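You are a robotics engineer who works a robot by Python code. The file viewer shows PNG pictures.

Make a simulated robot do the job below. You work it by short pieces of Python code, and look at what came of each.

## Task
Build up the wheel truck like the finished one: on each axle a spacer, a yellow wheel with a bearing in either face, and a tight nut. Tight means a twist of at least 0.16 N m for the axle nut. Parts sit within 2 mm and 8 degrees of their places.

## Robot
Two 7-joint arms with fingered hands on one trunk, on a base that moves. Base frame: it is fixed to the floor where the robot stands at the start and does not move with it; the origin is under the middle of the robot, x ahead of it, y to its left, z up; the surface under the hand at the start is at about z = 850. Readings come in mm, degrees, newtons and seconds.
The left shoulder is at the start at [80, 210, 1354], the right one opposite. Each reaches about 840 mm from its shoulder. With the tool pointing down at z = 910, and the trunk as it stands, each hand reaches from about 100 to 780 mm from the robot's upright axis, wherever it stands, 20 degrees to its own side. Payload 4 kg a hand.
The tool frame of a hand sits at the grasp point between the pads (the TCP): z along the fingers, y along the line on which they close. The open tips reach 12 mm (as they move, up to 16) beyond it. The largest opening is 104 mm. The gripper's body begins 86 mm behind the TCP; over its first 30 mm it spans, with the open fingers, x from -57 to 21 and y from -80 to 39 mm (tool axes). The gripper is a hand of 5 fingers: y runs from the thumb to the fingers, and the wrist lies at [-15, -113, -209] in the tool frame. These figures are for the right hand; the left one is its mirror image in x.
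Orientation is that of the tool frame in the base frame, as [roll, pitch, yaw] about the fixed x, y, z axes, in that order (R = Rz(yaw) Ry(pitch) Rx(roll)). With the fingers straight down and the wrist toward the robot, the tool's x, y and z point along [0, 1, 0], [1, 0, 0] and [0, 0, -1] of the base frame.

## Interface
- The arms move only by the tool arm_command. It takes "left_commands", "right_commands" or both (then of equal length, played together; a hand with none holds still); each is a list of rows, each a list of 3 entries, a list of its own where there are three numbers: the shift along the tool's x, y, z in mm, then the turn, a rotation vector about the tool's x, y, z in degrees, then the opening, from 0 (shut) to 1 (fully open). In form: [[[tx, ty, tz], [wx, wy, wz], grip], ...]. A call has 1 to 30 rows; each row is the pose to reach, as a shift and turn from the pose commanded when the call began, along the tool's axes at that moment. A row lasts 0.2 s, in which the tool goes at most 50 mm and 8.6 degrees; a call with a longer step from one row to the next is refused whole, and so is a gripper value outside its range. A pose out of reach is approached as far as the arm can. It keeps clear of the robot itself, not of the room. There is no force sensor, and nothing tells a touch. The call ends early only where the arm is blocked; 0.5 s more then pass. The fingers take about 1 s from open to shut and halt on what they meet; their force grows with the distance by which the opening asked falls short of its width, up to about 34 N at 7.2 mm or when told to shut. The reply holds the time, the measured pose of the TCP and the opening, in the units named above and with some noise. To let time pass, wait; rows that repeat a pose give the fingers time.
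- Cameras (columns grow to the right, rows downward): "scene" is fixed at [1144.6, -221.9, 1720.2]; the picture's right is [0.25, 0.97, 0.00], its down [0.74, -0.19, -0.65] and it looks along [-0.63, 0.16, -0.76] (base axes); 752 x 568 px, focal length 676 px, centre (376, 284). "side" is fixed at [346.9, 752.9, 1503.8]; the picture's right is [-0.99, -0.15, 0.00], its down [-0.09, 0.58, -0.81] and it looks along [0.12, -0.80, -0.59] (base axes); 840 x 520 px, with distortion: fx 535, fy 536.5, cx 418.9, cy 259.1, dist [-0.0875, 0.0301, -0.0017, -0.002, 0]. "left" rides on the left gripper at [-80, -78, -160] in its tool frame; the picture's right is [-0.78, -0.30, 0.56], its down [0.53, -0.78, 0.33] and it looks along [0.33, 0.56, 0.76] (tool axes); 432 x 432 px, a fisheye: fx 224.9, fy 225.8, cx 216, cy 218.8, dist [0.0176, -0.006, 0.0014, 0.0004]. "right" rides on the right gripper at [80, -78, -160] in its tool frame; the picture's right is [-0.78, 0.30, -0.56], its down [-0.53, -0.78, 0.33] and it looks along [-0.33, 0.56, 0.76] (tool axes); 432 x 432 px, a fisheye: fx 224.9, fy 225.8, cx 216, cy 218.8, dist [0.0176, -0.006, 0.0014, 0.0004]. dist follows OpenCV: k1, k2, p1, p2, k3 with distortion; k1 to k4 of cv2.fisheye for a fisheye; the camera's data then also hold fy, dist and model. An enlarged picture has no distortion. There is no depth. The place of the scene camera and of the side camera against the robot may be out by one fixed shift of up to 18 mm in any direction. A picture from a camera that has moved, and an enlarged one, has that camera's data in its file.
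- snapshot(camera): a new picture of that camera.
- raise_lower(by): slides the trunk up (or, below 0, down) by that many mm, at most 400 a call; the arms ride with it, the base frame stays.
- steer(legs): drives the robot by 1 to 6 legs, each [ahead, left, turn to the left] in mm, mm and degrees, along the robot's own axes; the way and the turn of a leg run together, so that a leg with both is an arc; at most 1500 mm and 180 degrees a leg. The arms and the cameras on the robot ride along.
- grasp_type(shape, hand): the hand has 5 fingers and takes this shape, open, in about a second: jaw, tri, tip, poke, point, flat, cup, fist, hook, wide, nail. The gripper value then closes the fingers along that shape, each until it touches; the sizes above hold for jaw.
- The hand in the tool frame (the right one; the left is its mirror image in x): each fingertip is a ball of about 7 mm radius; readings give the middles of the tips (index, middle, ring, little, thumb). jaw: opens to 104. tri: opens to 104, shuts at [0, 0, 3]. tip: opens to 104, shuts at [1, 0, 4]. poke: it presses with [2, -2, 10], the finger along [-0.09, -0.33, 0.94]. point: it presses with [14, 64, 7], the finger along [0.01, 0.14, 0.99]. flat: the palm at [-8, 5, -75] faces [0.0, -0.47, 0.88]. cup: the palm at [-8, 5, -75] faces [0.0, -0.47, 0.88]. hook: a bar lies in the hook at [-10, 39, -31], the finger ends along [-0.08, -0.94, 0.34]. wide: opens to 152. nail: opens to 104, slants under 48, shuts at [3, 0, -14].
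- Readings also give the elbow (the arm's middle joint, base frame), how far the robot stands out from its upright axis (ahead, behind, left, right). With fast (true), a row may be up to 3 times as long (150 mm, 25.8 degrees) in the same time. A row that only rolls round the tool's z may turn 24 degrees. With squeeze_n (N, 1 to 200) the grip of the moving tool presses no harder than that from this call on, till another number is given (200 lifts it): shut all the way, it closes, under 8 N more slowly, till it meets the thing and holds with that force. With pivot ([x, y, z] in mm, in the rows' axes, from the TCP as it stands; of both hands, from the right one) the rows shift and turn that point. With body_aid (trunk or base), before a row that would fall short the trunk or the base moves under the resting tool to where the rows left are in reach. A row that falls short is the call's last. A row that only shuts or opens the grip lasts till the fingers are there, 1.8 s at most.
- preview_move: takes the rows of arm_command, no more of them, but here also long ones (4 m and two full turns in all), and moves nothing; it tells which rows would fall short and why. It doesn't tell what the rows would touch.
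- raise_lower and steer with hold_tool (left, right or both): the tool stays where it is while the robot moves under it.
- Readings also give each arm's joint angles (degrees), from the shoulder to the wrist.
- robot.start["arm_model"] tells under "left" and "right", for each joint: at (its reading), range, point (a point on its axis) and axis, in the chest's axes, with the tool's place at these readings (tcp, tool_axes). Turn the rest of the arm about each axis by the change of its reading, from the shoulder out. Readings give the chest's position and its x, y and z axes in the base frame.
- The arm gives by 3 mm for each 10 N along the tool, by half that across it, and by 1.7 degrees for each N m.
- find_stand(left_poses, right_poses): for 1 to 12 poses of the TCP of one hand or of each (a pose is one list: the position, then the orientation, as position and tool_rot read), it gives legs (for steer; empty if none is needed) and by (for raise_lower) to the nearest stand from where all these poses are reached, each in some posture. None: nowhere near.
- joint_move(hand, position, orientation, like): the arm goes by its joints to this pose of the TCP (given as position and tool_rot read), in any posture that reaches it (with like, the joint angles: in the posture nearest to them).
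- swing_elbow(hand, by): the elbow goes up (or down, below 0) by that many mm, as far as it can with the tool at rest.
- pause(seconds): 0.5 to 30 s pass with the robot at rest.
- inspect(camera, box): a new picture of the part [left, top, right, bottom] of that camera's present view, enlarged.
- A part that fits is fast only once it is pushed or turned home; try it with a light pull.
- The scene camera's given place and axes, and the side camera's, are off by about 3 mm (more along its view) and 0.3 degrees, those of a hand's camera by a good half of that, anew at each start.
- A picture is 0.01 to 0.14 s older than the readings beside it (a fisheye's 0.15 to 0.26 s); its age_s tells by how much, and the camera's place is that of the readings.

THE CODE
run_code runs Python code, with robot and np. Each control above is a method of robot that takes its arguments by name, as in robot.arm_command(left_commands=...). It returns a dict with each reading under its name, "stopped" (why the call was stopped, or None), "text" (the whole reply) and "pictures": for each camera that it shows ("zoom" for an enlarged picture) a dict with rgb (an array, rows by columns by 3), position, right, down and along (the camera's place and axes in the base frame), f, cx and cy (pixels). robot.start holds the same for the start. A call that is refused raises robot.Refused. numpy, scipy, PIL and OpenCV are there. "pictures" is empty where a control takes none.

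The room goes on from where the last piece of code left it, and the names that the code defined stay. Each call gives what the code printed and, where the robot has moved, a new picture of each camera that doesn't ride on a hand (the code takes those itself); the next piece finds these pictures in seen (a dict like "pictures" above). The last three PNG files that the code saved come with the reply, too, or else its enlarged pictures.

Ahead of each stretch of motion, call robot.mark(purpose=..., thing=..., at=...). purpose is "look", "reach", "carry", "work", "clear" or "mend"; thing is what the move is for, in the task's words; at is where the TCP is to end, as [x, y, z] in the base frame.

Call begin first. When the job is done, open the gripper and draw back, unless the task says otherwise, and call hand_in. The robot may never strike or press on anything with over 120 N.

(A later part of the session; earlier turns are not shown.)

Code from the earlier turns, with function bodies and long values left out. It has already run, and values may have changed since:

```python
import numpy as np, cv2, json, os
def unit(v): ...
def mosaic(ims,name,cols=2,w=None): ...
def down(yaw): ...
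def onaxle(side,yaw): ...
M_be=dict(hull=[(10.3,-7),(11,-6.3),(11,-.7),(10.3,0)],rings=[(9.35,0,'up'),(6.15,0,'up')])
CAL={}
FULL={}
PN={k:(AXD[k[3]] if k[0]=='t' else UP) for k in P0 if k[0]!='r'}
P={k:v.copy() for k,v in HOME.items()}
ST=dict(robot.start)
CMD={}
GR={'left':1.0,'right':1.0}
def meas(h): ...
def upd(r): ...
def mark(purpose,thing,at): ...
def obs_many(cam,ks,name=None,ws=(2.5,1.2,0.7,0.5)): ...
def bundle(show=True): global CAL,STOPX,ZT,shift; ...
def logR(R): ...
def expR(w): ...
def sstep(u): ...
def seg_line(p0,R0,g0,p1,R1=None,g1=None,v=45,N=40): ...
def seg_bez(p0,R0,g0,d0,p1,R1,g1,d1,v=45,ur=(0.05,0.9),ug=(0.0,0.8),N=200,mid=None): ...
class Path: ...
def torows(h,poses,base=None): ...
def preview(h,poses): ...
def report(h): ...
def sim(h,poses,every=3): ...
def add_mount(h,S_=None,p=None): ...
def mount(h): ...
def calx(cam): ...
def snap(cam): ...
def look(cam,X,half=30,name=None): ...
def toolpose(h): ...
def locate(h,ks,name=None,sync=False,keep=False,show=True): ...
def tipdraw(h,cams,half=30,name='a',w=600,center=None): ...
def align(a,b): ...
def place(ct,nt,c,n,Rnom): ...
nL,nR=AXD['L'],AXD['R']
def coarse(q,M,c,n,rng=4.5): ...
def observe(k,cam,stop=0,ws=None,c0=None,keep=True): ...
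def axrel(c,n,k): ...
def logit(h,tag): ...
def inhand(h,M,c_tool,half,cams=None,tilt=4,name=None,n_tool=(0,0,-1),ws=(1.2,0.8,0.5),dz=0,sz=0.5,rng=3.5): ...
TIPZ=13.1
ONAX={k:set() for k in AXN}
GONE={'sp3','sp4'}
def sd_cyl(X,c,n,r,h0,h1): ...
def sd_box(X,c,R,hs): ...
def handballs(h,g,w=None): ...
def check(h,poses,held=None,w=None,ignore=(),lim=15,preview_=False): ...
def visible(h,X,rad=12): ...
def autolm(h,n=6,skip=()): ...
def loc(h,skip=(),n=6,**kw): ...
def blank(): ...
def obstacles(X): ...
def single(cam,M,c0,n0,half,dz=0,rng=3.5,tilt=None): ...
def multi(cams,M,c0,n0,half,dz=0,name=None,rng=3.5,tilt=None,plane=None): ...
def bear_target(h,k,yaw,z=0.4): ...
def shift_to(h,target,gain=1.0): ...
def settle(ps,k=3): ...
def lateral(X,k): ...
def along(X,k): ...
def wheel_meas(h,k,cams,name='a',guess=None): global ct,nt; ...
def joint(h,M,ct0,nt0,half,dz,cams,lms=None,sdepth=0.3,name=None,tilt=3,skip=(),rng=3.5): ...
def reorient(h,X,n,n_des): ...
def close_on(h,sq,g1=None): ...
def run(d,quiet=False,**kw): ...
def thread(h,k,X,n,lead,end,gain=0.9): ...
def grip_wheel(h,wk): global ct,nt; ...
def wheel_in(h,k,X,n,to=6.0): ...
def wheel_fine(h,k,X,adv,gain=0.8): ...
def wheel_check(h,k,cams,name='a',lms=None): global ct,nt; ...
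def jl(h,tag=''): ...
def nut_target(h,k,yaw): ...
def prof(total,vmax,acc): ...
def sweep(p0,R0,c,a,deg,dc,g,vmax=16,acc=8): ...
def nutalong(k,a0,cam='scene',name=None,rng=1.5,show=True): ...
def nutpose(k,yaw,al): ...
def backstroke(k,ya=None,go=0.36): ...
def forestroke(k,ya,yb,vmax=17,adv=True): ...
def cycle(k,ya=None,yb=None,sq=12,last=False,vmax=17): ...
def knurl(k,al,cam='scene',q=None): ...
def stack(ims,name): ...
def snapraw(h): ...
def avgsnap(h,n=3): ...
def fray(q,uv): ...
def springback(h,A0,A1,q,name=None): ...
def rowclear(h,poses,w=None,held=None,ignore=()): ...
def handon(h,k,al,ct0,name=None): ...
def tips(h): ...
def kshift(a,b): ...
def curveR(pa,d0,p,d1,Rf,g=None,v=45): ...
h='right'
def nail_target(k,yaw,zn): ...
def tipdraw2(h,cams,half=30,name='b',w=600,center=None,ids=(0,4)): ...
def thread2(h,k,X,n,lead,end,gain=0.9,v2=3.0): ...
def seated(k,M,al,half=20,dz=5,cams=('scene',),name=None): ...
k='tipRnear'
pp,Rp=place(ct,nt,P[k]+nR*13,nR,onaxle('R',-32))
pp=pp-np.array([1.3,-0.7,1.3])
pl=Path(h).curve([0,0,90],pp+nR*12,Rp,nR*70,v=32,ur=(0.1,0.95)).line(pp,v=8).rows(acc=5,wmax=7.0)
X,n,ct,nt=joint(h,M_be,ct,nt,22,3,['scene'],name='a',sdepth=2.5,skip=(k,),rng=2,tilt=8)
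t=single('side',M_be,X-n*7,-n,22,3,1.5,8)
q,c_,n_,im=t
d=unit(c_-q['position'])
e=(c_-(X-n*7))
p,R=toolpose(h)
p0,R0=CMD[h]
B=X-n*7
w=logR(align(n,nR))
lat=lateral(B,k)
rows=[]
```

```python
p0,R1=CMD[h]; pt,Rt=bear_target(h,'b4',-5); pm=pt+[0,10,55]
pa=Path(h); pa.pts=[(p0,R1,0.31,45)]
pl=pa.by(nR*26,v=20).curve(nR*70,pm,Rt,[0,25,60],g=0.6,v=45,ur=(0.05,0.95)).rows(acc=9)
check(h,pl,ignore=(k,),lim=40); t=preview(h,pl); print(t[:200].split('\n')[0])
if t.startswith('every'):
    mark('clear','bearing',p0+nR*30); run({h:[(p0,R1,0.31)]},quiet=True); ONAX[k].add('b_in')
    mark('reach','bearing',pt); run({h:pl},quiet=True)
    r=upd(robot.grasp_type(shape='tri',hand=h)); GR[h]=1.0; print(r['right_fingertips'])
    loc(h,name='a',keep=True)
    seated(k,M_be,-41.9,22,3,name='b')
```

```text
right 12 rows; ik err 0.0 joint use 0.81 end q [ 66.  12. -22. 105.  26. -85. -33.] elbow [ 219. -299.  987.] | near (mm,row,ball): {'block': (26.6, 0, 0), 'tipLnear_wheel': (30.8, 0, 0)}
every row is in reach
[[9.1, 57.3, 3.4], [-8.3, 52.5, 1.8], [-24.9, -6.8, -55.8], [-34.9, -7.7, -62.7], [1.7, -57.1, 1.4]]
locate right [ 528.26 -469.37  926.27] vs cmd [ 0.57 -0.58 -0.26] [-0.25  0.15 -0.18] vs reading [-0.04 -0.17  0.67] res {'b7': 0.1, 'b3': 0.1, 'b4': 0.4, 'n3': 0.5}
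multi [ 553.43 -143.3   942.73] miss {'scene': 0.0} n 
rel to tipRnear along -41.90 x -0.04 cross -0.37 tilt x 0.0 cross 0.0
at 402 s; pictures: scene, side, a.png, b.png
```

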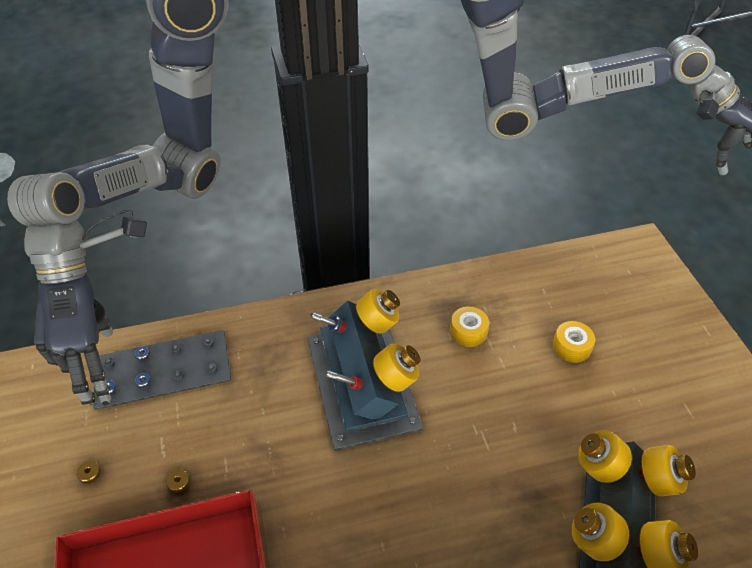

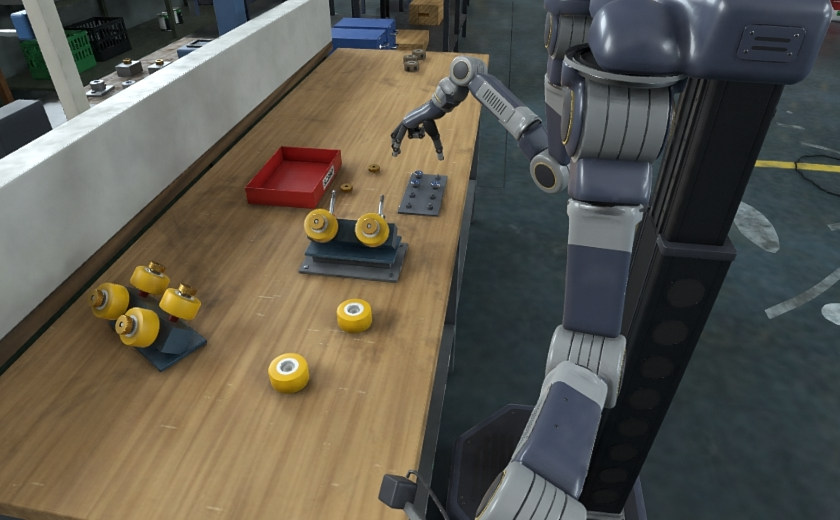

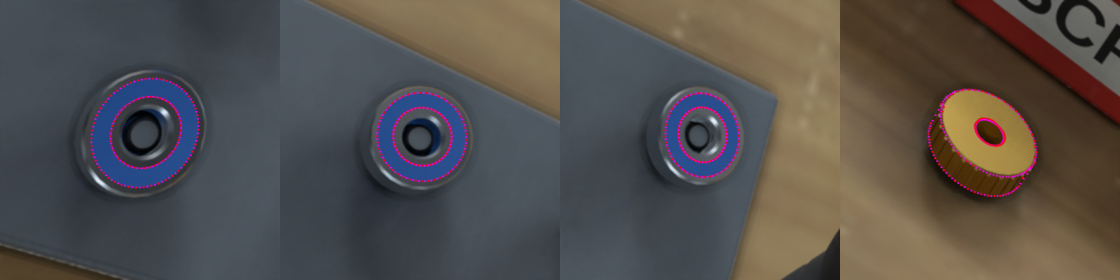

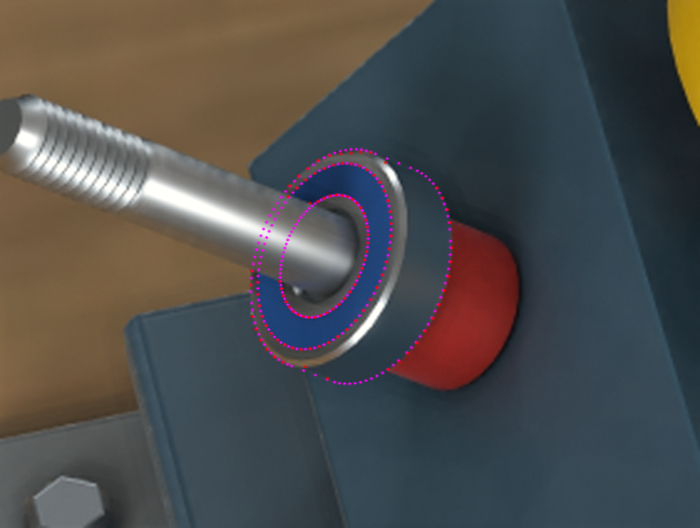

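```python
import copy
bak=(copy.deepcopy(CAL),{k_:v.copy() for k_,v in P.items()},ZT)
bundle(show=False)
print({c:(CAL[c]-bak[0][c]).round(2).tolist() for c in CAL}); print({k_:(P[k_]-bak[1][k_]).round(2).tolist() for k_ in P if k_ not in GONE},ZT)
FULL.clear(); loc(h)
pt,Rt=bear_target(h,'b4',-5); p1=shift_to(h,pt+[0,0,4])
pl=Path(h).curve([0,-4,-15],p1+[0,0,14],Rt,[0,0,15],g=0.36,v=14,ug=(0,0.7)).line(p1,v=6).rows(acc=5)
rowclear(h,pl)
run({h:settle(pl)},quiet=True)
p,R=loc(h,name='a'); print(R.T@(P['b4']-p),tips(h))
tipdraw(h,['right','scene','side'],half=32,name='b')
```

```text
table 849.35 rms 0.33 sig [0.29 0.24 0.4 ] moved [-0.35  0.36 -0.6 ]
{'scene': [0.54, 0.1, 0.74, -0.0, 0.02, 0.0], 'side': [0.29, 0.72, -0.0, -0.0, -0.0, 0.01], 'right': [-0.39, -0.11, -0.05, -0.0, 0.04, 0.03], 'left': [0.12, 0.72, 0.43, 0.02, 0.02, 0.01]}
{'tipRfar': [-0.34, 0.4, -0.57], 'tipRnear': [-0.34, 0.36, -0.58], 'tipLfar': [-0.36, 0.4, -0.59], 'tipLnear': [-0.36, 0.38, -0.58], 'w1': [-0.37, 0.36, -0.63], 'w3': [-0.39, 0.36, -0.65], 'n3': [-0.33, 0.41, -0.63], 'n4': [-0.3, 0.42, -0.63], 'b3': [-0.31, 0.34, -0.57], 'b4': [-0.32, 0.33, -0.57], 'b7': [-0.32, 0.31, -0.57]} 849.346528727555
locate right [ 528.02 -469.49  925.98] vs cmd [ 0.33 -0.7  -0.54] [-0.24  0.15 -0.17] vs reading [-0.28 -0.29  0.38] res {'b7': 0.2, 'b3': 0.1, 'b4': 0.3, 'n3': 0.4}
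b7 44 | b4 34 | b4 19 | b4 13 | b4 9 | b4 7 | b4 6
locate right [ 526.79 -476.85  875.22] vs cmd [-0.24  0.91 -0.28] [-0.15  0.15 -0.12] vs reading [-0.81 -1.65 -0.98] res {'b7': 0.6, 'b3': 0.2, 'b4': 0.1, 'n4': 0.7, 'n3': 0.8}
[-1.57  1.5   4.66] [[7.2, 26.2, 3.9], [-9.3, 26.8, 4.6], [0.0, -27.0, 3.1]]
at 404 s; pictures: scene, side, a.png, b.png
```

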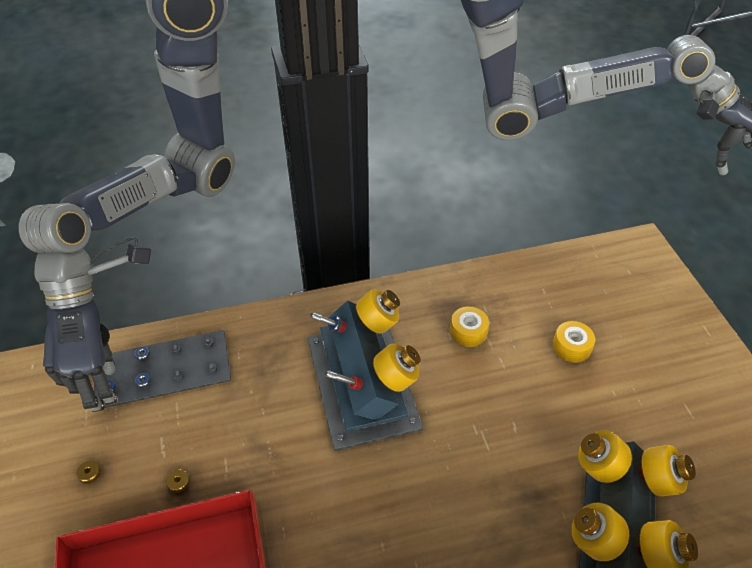

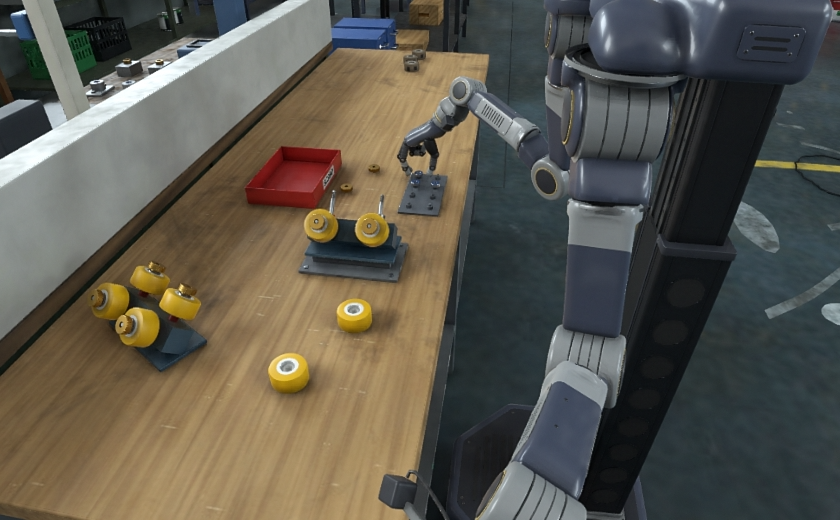

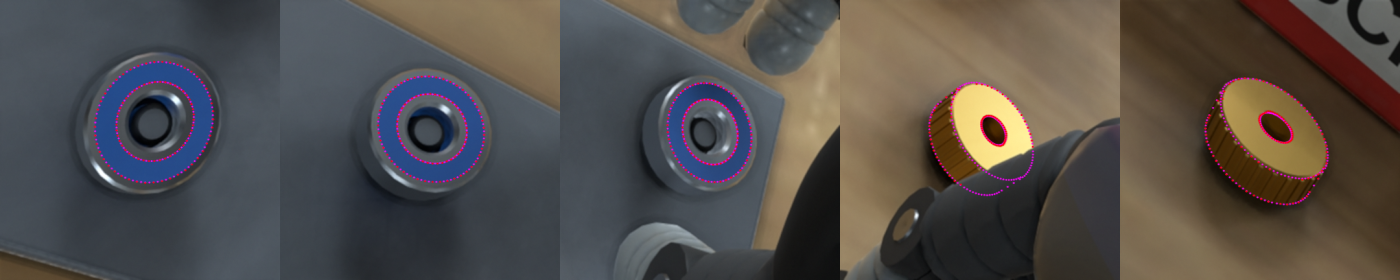

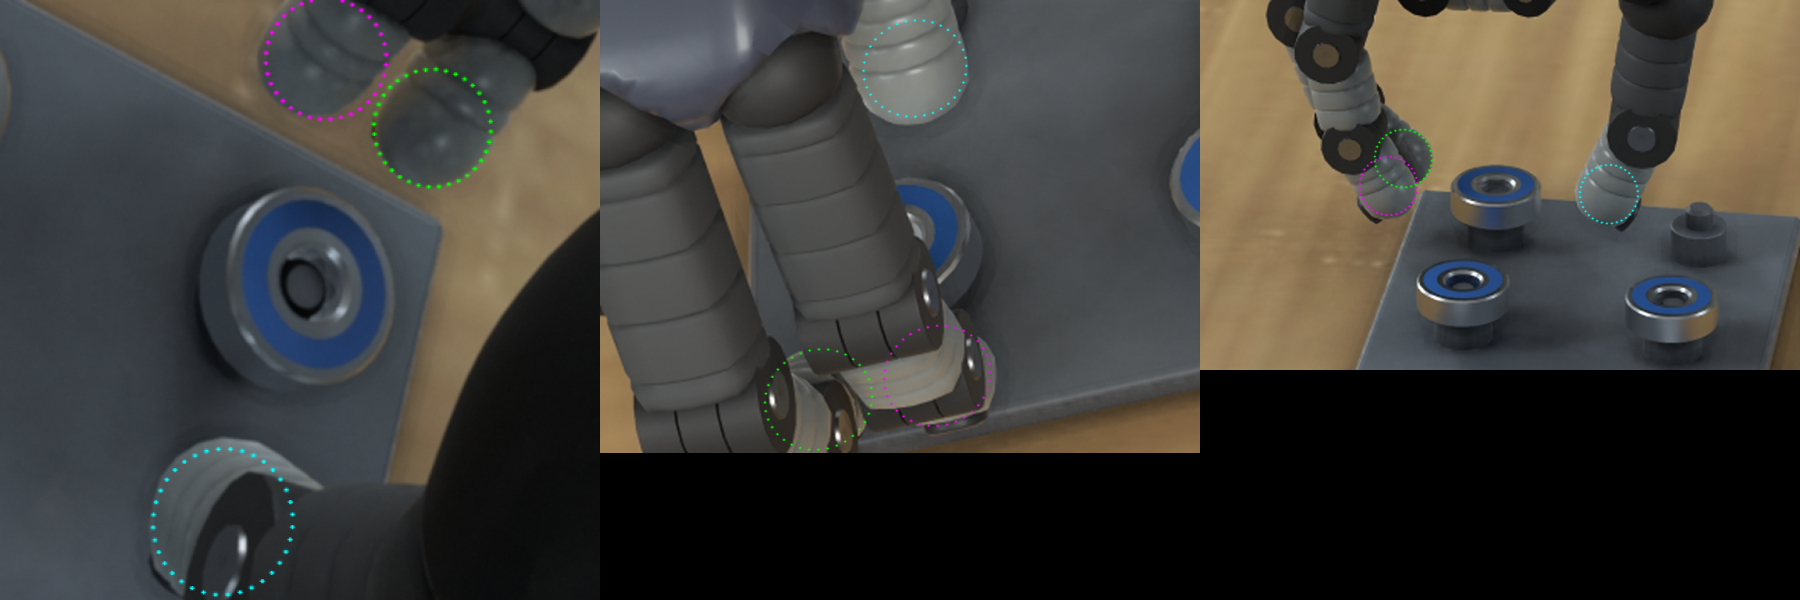

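```python
def final_grip(h,kp,goal,sq,g,lms_skip=()):
    p,R=toolpose(h); p0,R1=CMD[h]; d=R.T@(P[kp]-p)-np.array(goal); d[:2]*=0.85; p1=p0+R1@d
    run({h:[(p0+(p1-p0)*u,R1,g) for u in(0.3,0.65,0.9,1,1)]+[(p1,R1,0.0),(p1,R1,0.0)]},quiet=True,squeeze_n=sq); GONE.add(kp); print('opening',ST[h+'_opening'],tips(h))
final_grip(h,'b4',[-0.4,0.8,0.3],8,0.36)
X,n,ct,nt=joint(h,M_be,np.array([-0.4,0.8,0.3]),np.array([0,0,-1.]),22,3,['side'],name='a',sdepth=2,skip=('n4',)); print(X-P['b4'],n)
k='tipRfar'
pp,Rp=place(ct,nt,P[k]+nR*13,nR,onaxle('R',-35)); pp=pp-np.array([0.9,-0.2,1.0])
pl=Path(h).by([0,0,10],v=5).curve([0,0,80],pp+nR*14,Rp,nR*70,v=42,ur=(0.1,0.95)).line(pp,v=8).rows(acc=7)
check(h,pl,held=(ct,nt,11,7),w=17,ignore=('table',k),lim=40); print(preview(h,pl)[:300].split('\n')[0]); rowclear(h,pl,w=17,held=(ct,nt,11,7))
```

```text
opening 14.2 [[9.6, 13.4, 4.1], [-8.0, 14.5, 4.1], [0.1, -15.8, 3.2]]
joint [ 529.02 -478.83  870.95] sig [0.08 0.17 0.14] in tool [-0.21  0.65 -0.01] [-0.02  0.03 -1.  ] tool-cmd [ 0.85  0.22 -0.19] 
   lm {'b7': 0.5, 'b3': 0.2, 'n3': 0.6} part [ 0.  -0.  -0.2  0.1  0.1]
[ 0.86 -0.31  0.39] [ 0.02 -0.02  1.  ]
right 17 rows; ik err 0.1 joint use 0.84 end q [ 37.  27. -42.  99.  31. -84.  60.] elbow [ 297. -340. 1010.] | near (mm,row,ball): {'b3': (25.4, 0, 1), 'b7': (38.7, 0, 7)}
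every row is in reach
table 14 | table 19 | table 27 | b3 33 | b3 42 | b3 56 | b3 76 | b3 104 | table 120 | tipRfar 125 | tipRfar 91 | tipRfar 64 | tipRfar 43 | tipRfar 28 | tipRfar 17 | tipRfar 10 | tipRfar 6
at 407 s; pictures: scene, side, a.png
```

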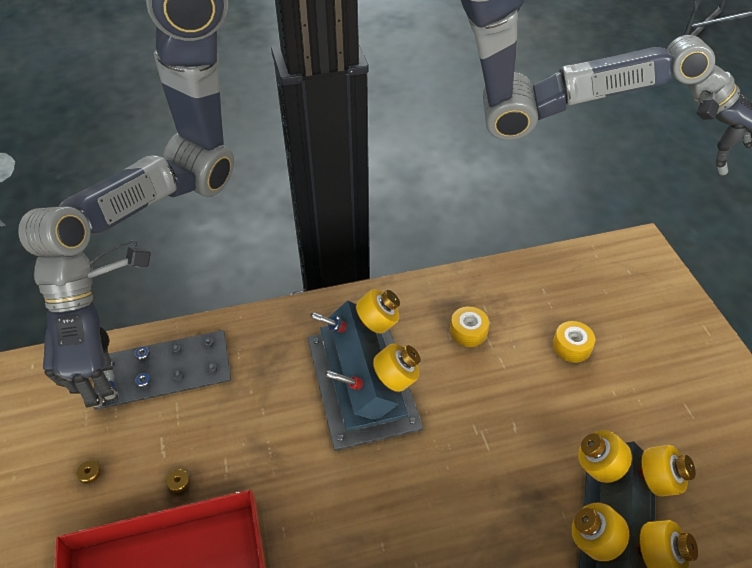

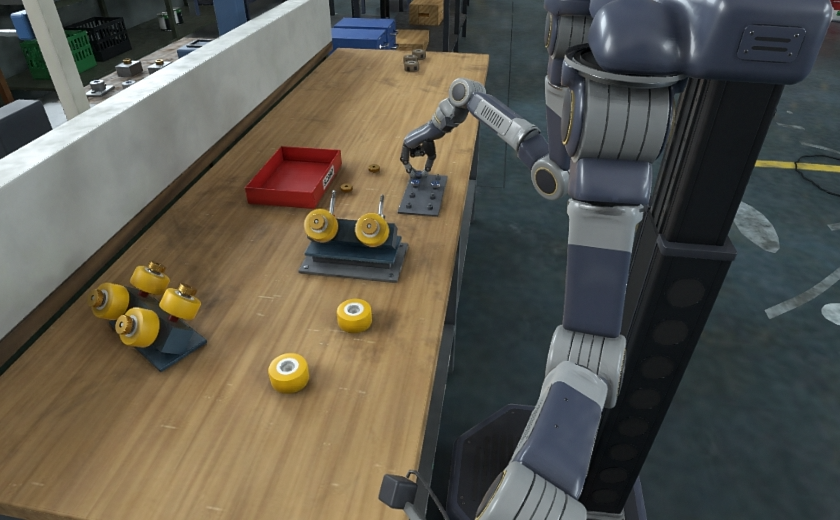

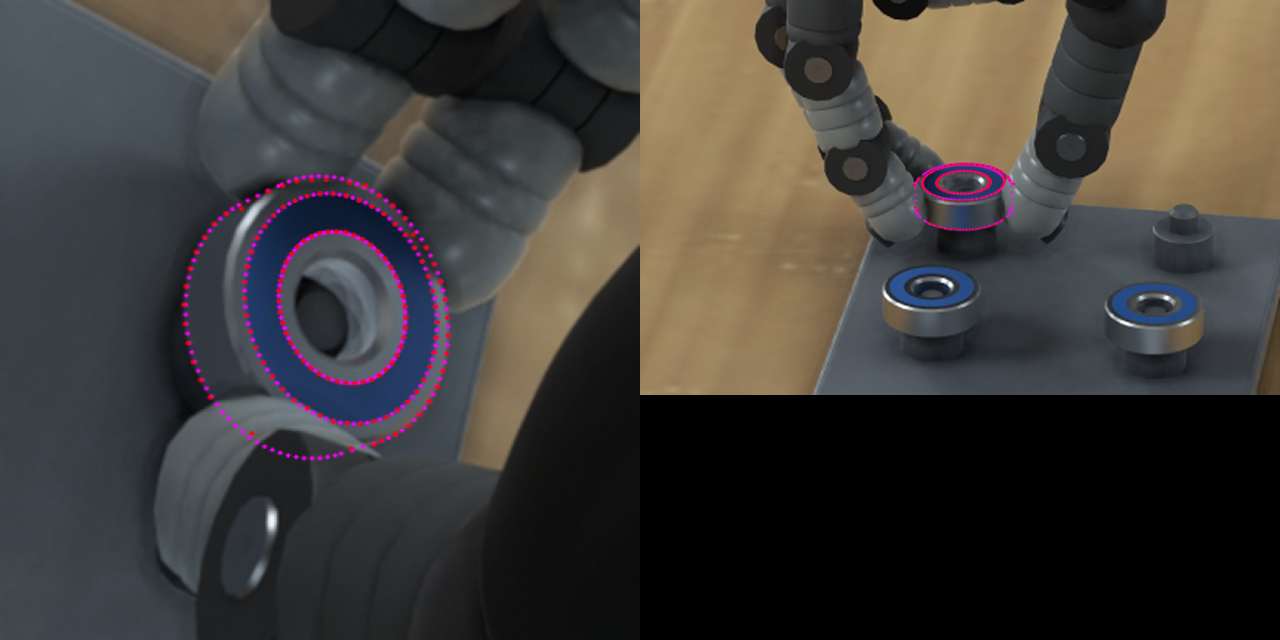

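```python
mark('carry','bearing',pp); run({h:settle(pl)},quiet=True); print(ST['right_opening'])
X,n,ct,nt=joint(h,M_be,ct,nt,22,3,['scene'],name='a',sdepth=1.5,skip=(k,),rng=4.5,tilt=8)
X,n,ct,nt=joint(h,M_be,ct,nt,22,3,['scene'],name='a',sdepth=1.5,skip=(k,),rng=1.5,tilt=8); axrel(X,n,k)
```

```text
14.7
joint [ 651.95 -179.68  980.63] sig [0.22 0.08 0.35] in tool [-0.24  0.51 -0.18] [ 0.01  0.02 -1.  ] tool-cmd [-0.08  1.74  0.21] 
   lm {'w1': 0.1} part [ 0.1 -0.  -0.1  0.2 -0. ]
joint [ 651.95 -179.68  980.63] sig [0.22 0.08 0.35] in tool [-0.23  0.5  -0.19] [ 0.01  0.02 -1.  ] tool-cmd [-0.08  1.74  0.2 ] 
   lm {'w1': 0.2} part [ 0.1 -0.  -0.   0.2 -0.1]
rel to tipRfar along 11.24 x -1.12 cross 0.89 tilt x 0.2 cross 1.8
at 411 s; pictures: scene, side, a.png
```

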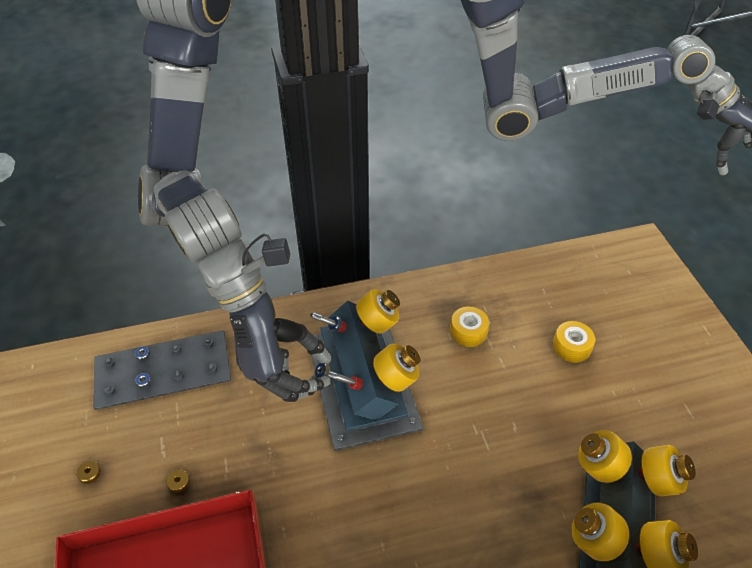

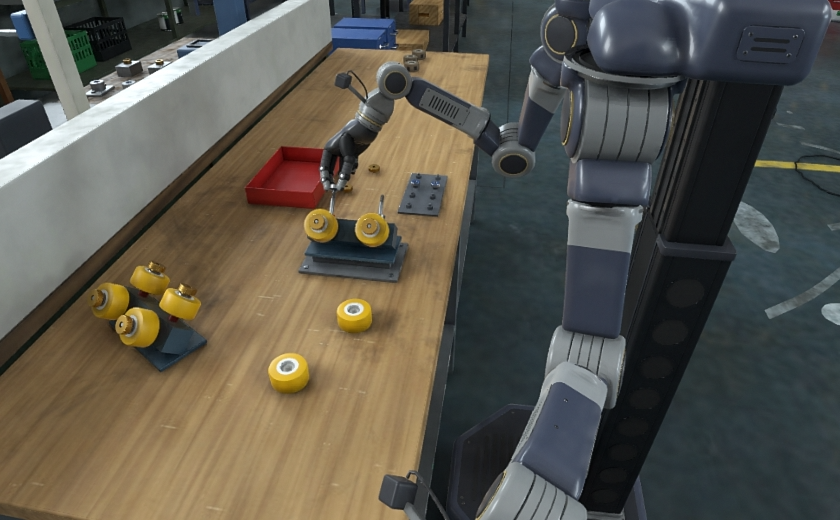

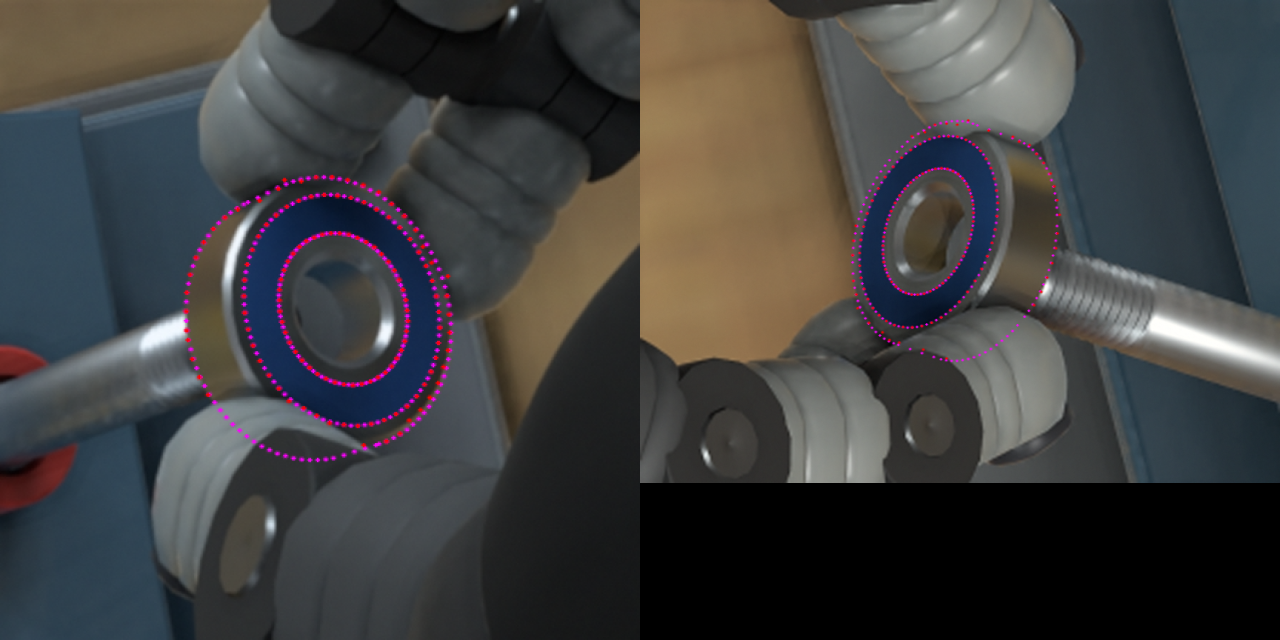

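```python
def tri_under(M,X,n,hgt,half,dz,name=None):
    S=[]; t=single('scene',M,X,n,half,dz,1.0,None); S.append((t[0],t[1],t[3]))
    t=single('side',M,X-n*hgt,-n,half,dz,1.5,None); S.append((t[0],t[1]+n*hgt,t[3]))
    A=np.zeros((3,3)); b=np.zeros(3)
    for q,c,_ in S: d=unit(c-q['position']); W=np.eye(3)-np.outer(d,d); A+=W; b+=W@c
    Y=np.linalg.solve(A,b); print('scene+side',Y,'miss',[round(float(np.linalg.norm(np.cross(Y-c,unit(c-q['position'])))),2) for q,c,_ in S])
    if name: mosaic([s[2] for s in S],name,cols=2,w=700)
    return Y
Y=tri_under(M_be,X,n,7,22,3,'b'); axrel(Y,n,k)
if np.linalg.norm(Y-X)<0.7:
    X=(X+Y)/2; mark('carry','bearing',CMD[h][0]-nR*22); thread2(h,k,X,n,7,-10)
    mosaic([look(c,P[k]-nR*14,32)['rgb'] for c in('right','scene','side')],'a',cols=3,w=620)
```

```text
scene+side [ 651.78 -179.68  980.38] miss [0.01, 0.01]
rel to tipRfar along 11.07 x -1.29 cross 0.71 tilt x 0.2 cross 1.8
at 413 s; pictures: scene, side, b.png, a.png
```

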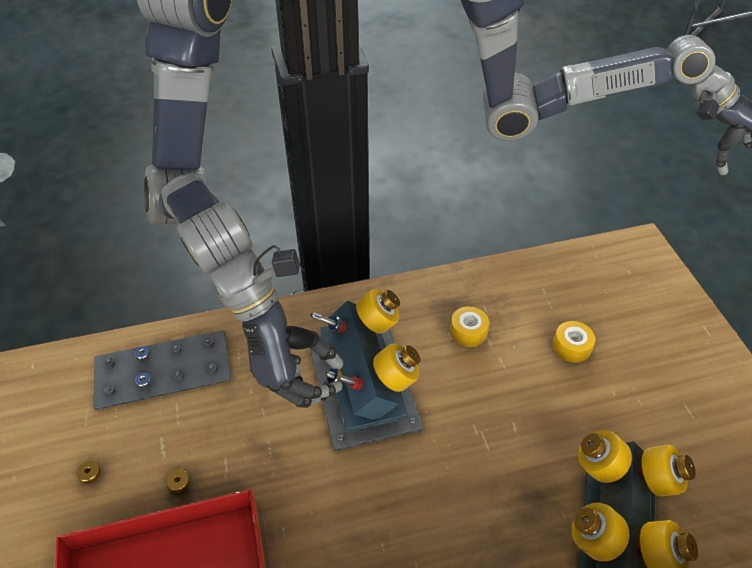

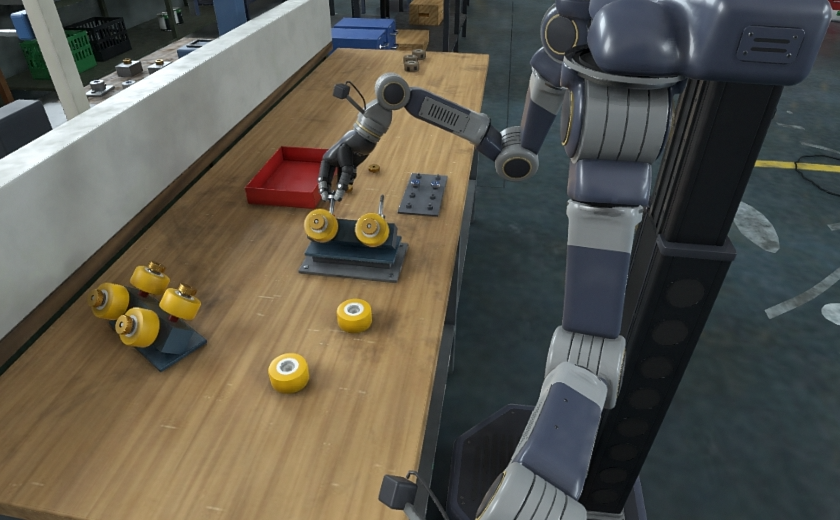

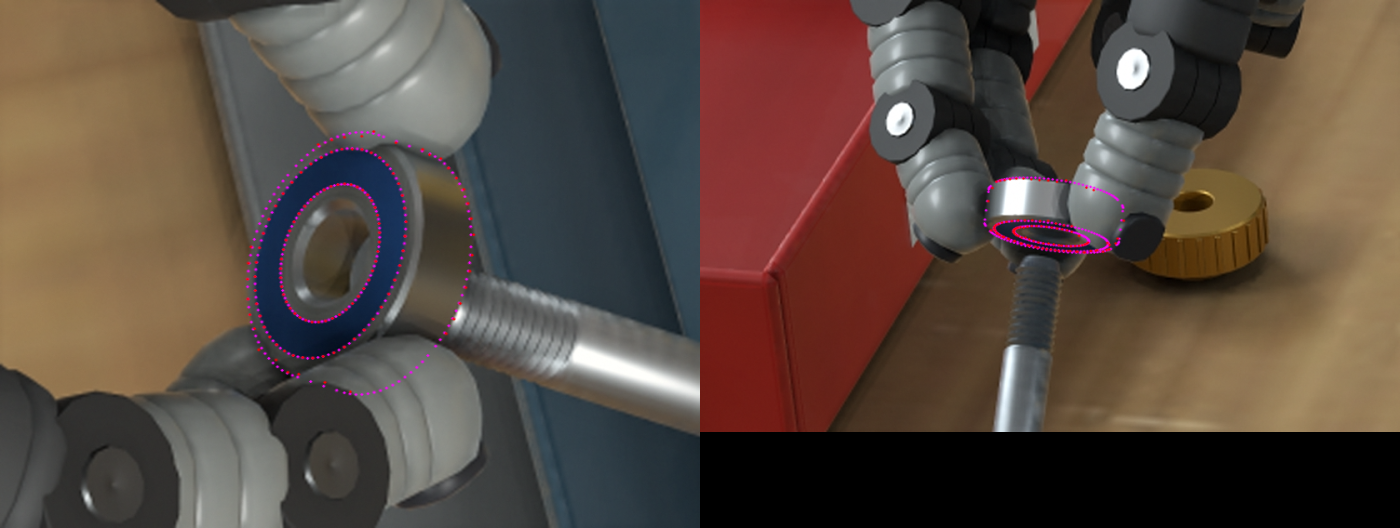

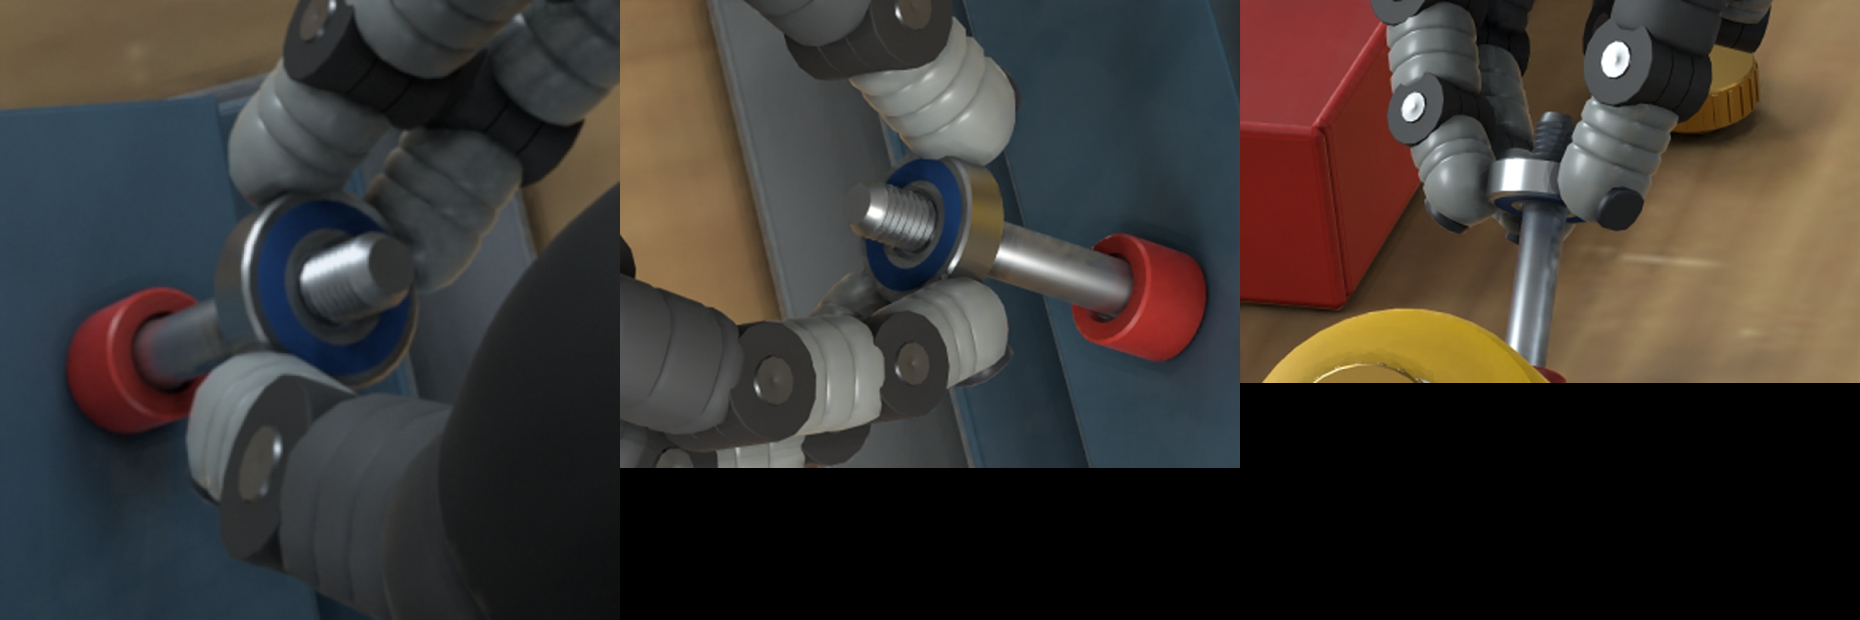

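```python
def to_part(h,k,g_rel,pt,Rt,g,off,hov=4.0,d0=70,d1=100,thing='bearing',back=26,ignore=()):
    p0,R1=CMD[h]; a=PN[k]; ph=pt+[0,0,hov]-np.array(off); pa=Path(h); pa.pts=[(p0,R1,g_rel,45)]
    pl=pa.by(a*back,v=20).curve(a*d0,ph+[0,0,32],Rt,[0,0,d1],g=g,v=45,ur=(0.08,0.9)).line(ph+[0,0,12],v=14).line(ph,v=6).rows(acc=9)
    check(h,pl,ignore=(k,)+tuple(ignore),lim=25); rowclear(h,pl); t=preview(h,pl); print(t[:200].split('\n')[0])
    return [(p0,R1,g_rel)],pl,t.startswith('every')
pt,Rt=bear_target(h,'b3',25)
rel,pl,ok=to_part(h,k,0.33,pt,Rt,0.36,[0.5,0.5,-0.2],d0=60,d1=80)
if ok:
    mark('clear','bearing',CMD[h][0]+nR*30); run({h:rel},quiet=True); ONAX[k].add('b_in')
    mark('reach','bearing',pt); run({h:settle(pl)},quiet=True)
    p,R=loc(h,name='a'); print(R.T@(P['b3']-p),tips(h))
    seated(k,M_be,-41.9,22,3,name='b')
```

```text
right 18 rows; ik err 0.1 joint use 0.81 end q [ 74.  13. -32.  94.  40. -88. -62.] elbow [ 212. -308.  988.] | near (mm,row,ball): {'b3': (5.8, 17, 1), 'b7': (7.4, 17, 0), 'table': (12.8, 17, 1)}
tipRfar 10 | tipRfar 16 | tipRfar 34 | tipRfar 51 | tipRfar 72 | tipRfar 94 | tipRfar 116 | table 123 | table 117 | b3 102 | b3 82 | b3 65 | b3 48 | b3 31 | b3 18 | b3 10 | b3 7 | b3 6
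every row is in reach
locate right [ 525.88 -429.22  874.38] vs cmd [-1.07  0.15 -0.76] [ 0.09 -0.15 -0.03] vs reading [-0.62 -1.02 -1.12] res {'b7': 0.3, 'b3': 0.5, 'n3': 0.3}
[-0.34  2.37  3.84] [[8.2, 25.7, 3.7], [-7.7, 25.6, 3.5], [-0.3, -25.9, 2.6]]
multi [ 653.05 -142.96  942.19] miss {'scene': 0.0} n 
rel to tipRfar along -41.90 x -0.02 cross -0.33 tilt x 0.0 cross 0.0
at 419 s; pictures: scene, side, a.png, b.png
```

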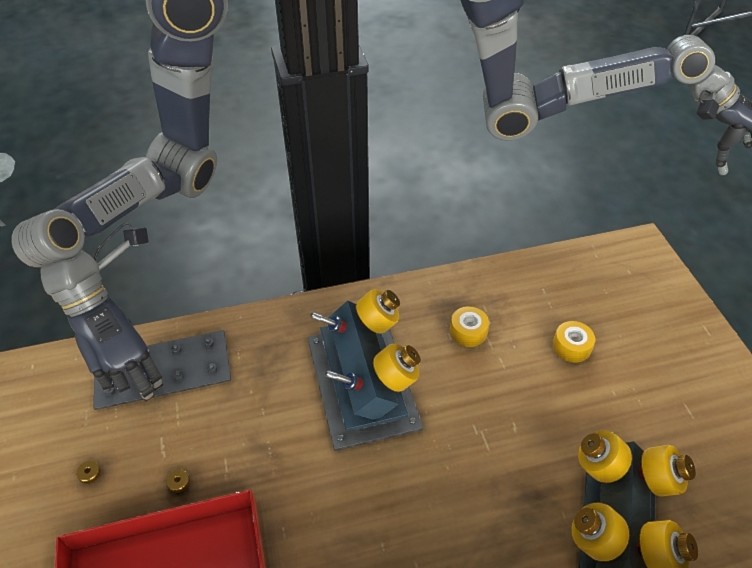

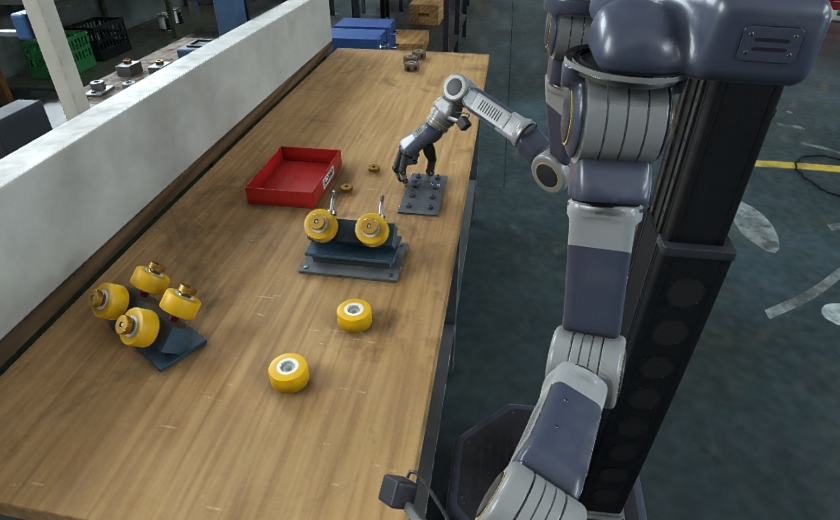

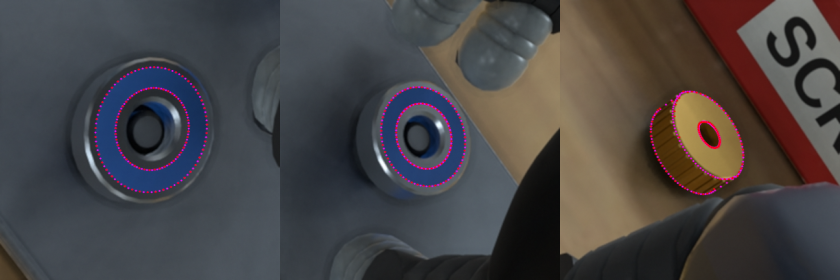

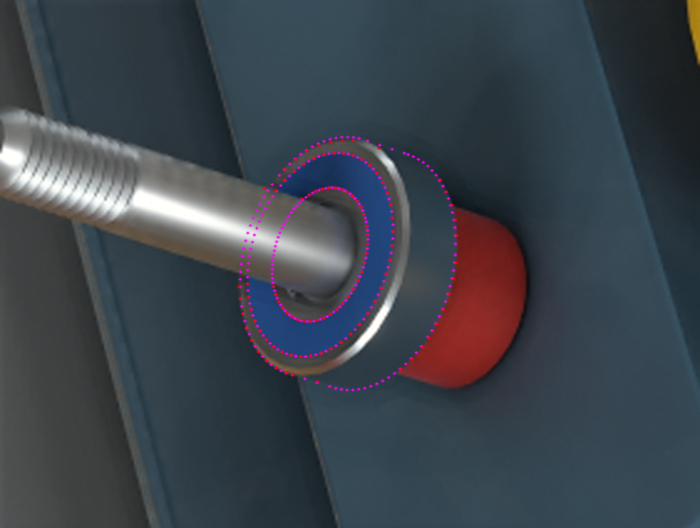

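```python
final_grip(h,'b3',[-0.3,0.8,0.7],8,0.36)
X,n,ct,nt=joint(h,M_be,np.array([-0.3,0.8,0.5]),np.array([0,0,-1.]),22,3,['side'],name='a',sdepth=2,skip=('n4',)); print(X-P['b3'],n)
wk='w3'
def over_wheel(wk,yaw,off):
    R=down(yaw); p=P[wk]-R@ct; p[2]=P[wk][2]+TIPZ+4.0; return p-np.array(off),R
pp,Rp=over_wheel(wk,45,[0.3,1.2,-1.0])
pl=Path(h).by([0,0,10],v=5).curve([0,0,260],pp+[0,0,22],Rp,[0,-60,200],v=45,ur=(0.1,0.9)).line(pp,v=9).rows(acc=8)
check(h,pl,held=(ct,nt,11,7),w=17,ignore=('table',),lim=40); print(preview(h,pl)[:300].split('\n')[0]); rowclear(h,pl,w=17,held=(ct,nt,11,7))
```

```text
opening 12.9 [[9.3, 14.0, 4.8], [-9.4, 13.8, 3.6], [-0.2, -16.5, 3.2]]
joint [ 528.39 -428.67  870.58] sig [0.09 0.13 0.12] in tool [0.35 0.64 1.01] [ 0.01  0.02 -1.  ] tool-cmd [-0.21 -0.41 -0.41] 
   lm {'b7': 0.7, 'n3': 1.9} part [ 0.6 -0.3  0.   0.8  0.6]
[ 0.22 -0.13  0.04] [0.02 0.02 1.  ]
right 27 rows; ik err 0.1 joint use 0.89 end q [-27.  63. -70.  42.  41. -48.  29.] elbow [ 450. -156. 1140.] | near (mm,row,ball): {'b7': (15.9, 0, 0), 'w3': (5.1, 26, 1)}
every row is in reach
table 15 | b7 17 | b7 21 | b7 32 | b7 52 | b7 80 | b7 114 | b7 151 | tipRnear 130 | tipRnear 106 | tipRnear 88 | tipRnear 85 | tipRnear 88 | tipLnear_wheel 82 | tipLnear_nut 77 | tipLnear_nut 82 | tipLnear_nut 100 | tipLnear_nut 124 | w1 135 | w3 113 | w3 87 | w3 64 | w3 44 | w3 30 | w3 21 | w3 12 | w3 5
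at 421 s; pictures: scene, side, a.png
```

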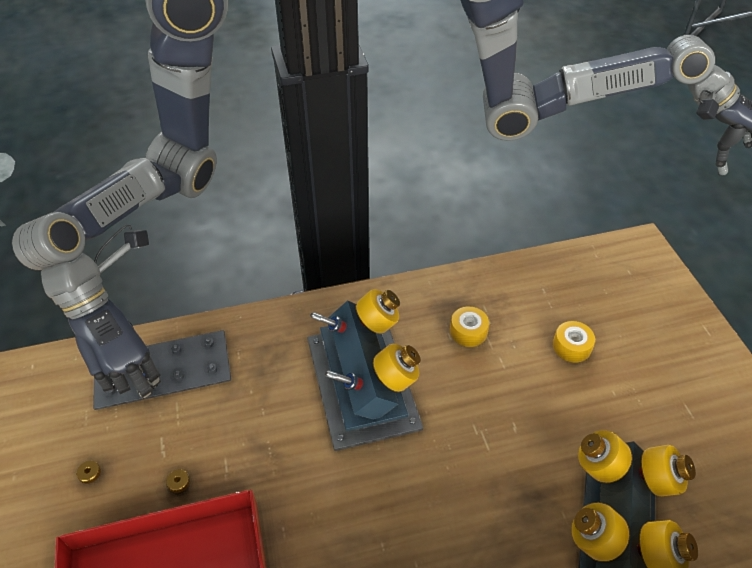

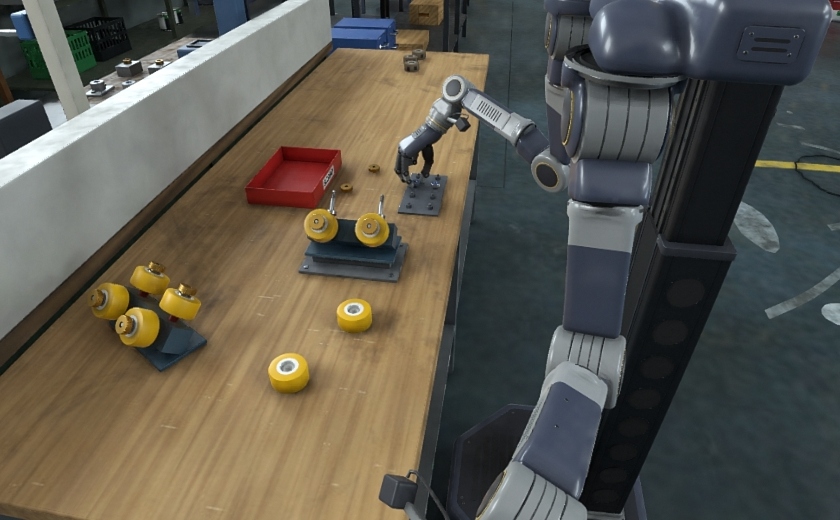

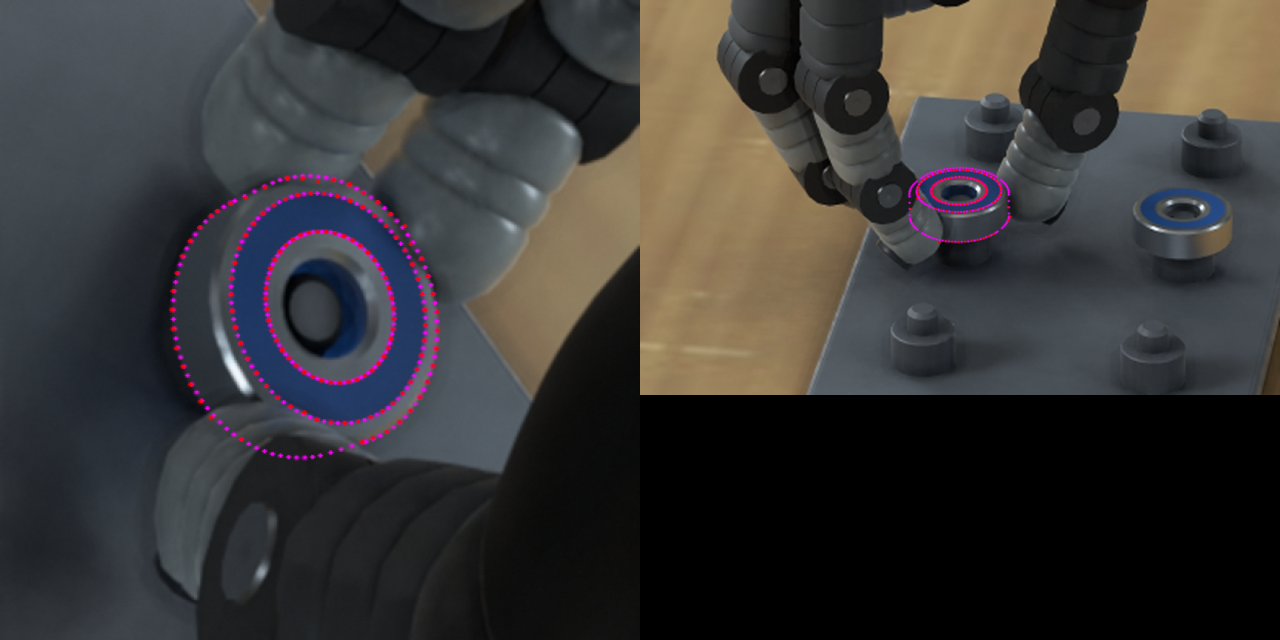

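```python
pl=Path(h).by([0,0,10],v=5).curve([0,0,235],pp+[0,0,22],Rp,[0,-60,180],v=45,ur=(0.1,0.9)).line(pp,v=9).rows(acc=7)
rowclear(h,pl,w=17,held=(ct,nt,11,7))
mark('carry','bearing',pp); run({h:settle(pl)},quiet=True); print(ST['right_opening'],autolm(h))
X,n,ct,nt=joint(h,M_be,ct,nt,22,3,['side'],name='a',sdepth=1.0,lms=[wk],rng=4.5,tilt=5); print(X-P[wk],n)
mosaic(joint.ims+[look('scene',P[wk],45)['rgb']],'b',cols=2,w=600)
```

```text
table 15 | b7 17 | b7 21 | b7 31 | b7 49 | b7 73 | b7 104 | b7 139 | tipRnear 125 | tipRnear 96 | tipRnear 74 | tipRnear 69 | tipRnear 72 | tipLnear_wheel 66 | tipLnear_nut 61 | tipLnear_nut 69 | tipLnear_nut 91 | tipLnear_nut 119 | w1 123 | w3 103 | w3 81 | w3 61 | w3 43 | w3 30 | w3 21 | w3 12 | w3 5
13.5 []
joint [623.16 215.54 896.84] sig [0.1  0.07 0.14] in tool [0.09 1.01 0.61] [ 0.05  0.02 -1.  ] tool-cmd [-0.83 -0.87 -2.  ] 
   lm {'w3': 0.6} part [ 0.6 -0.1 -0.1  0.8  0.7]
[-0.68 -1.99 15.49] [-0.02  0.06  1.  ]
at 428 s; pictures: scene, side, a.png, b.png
```

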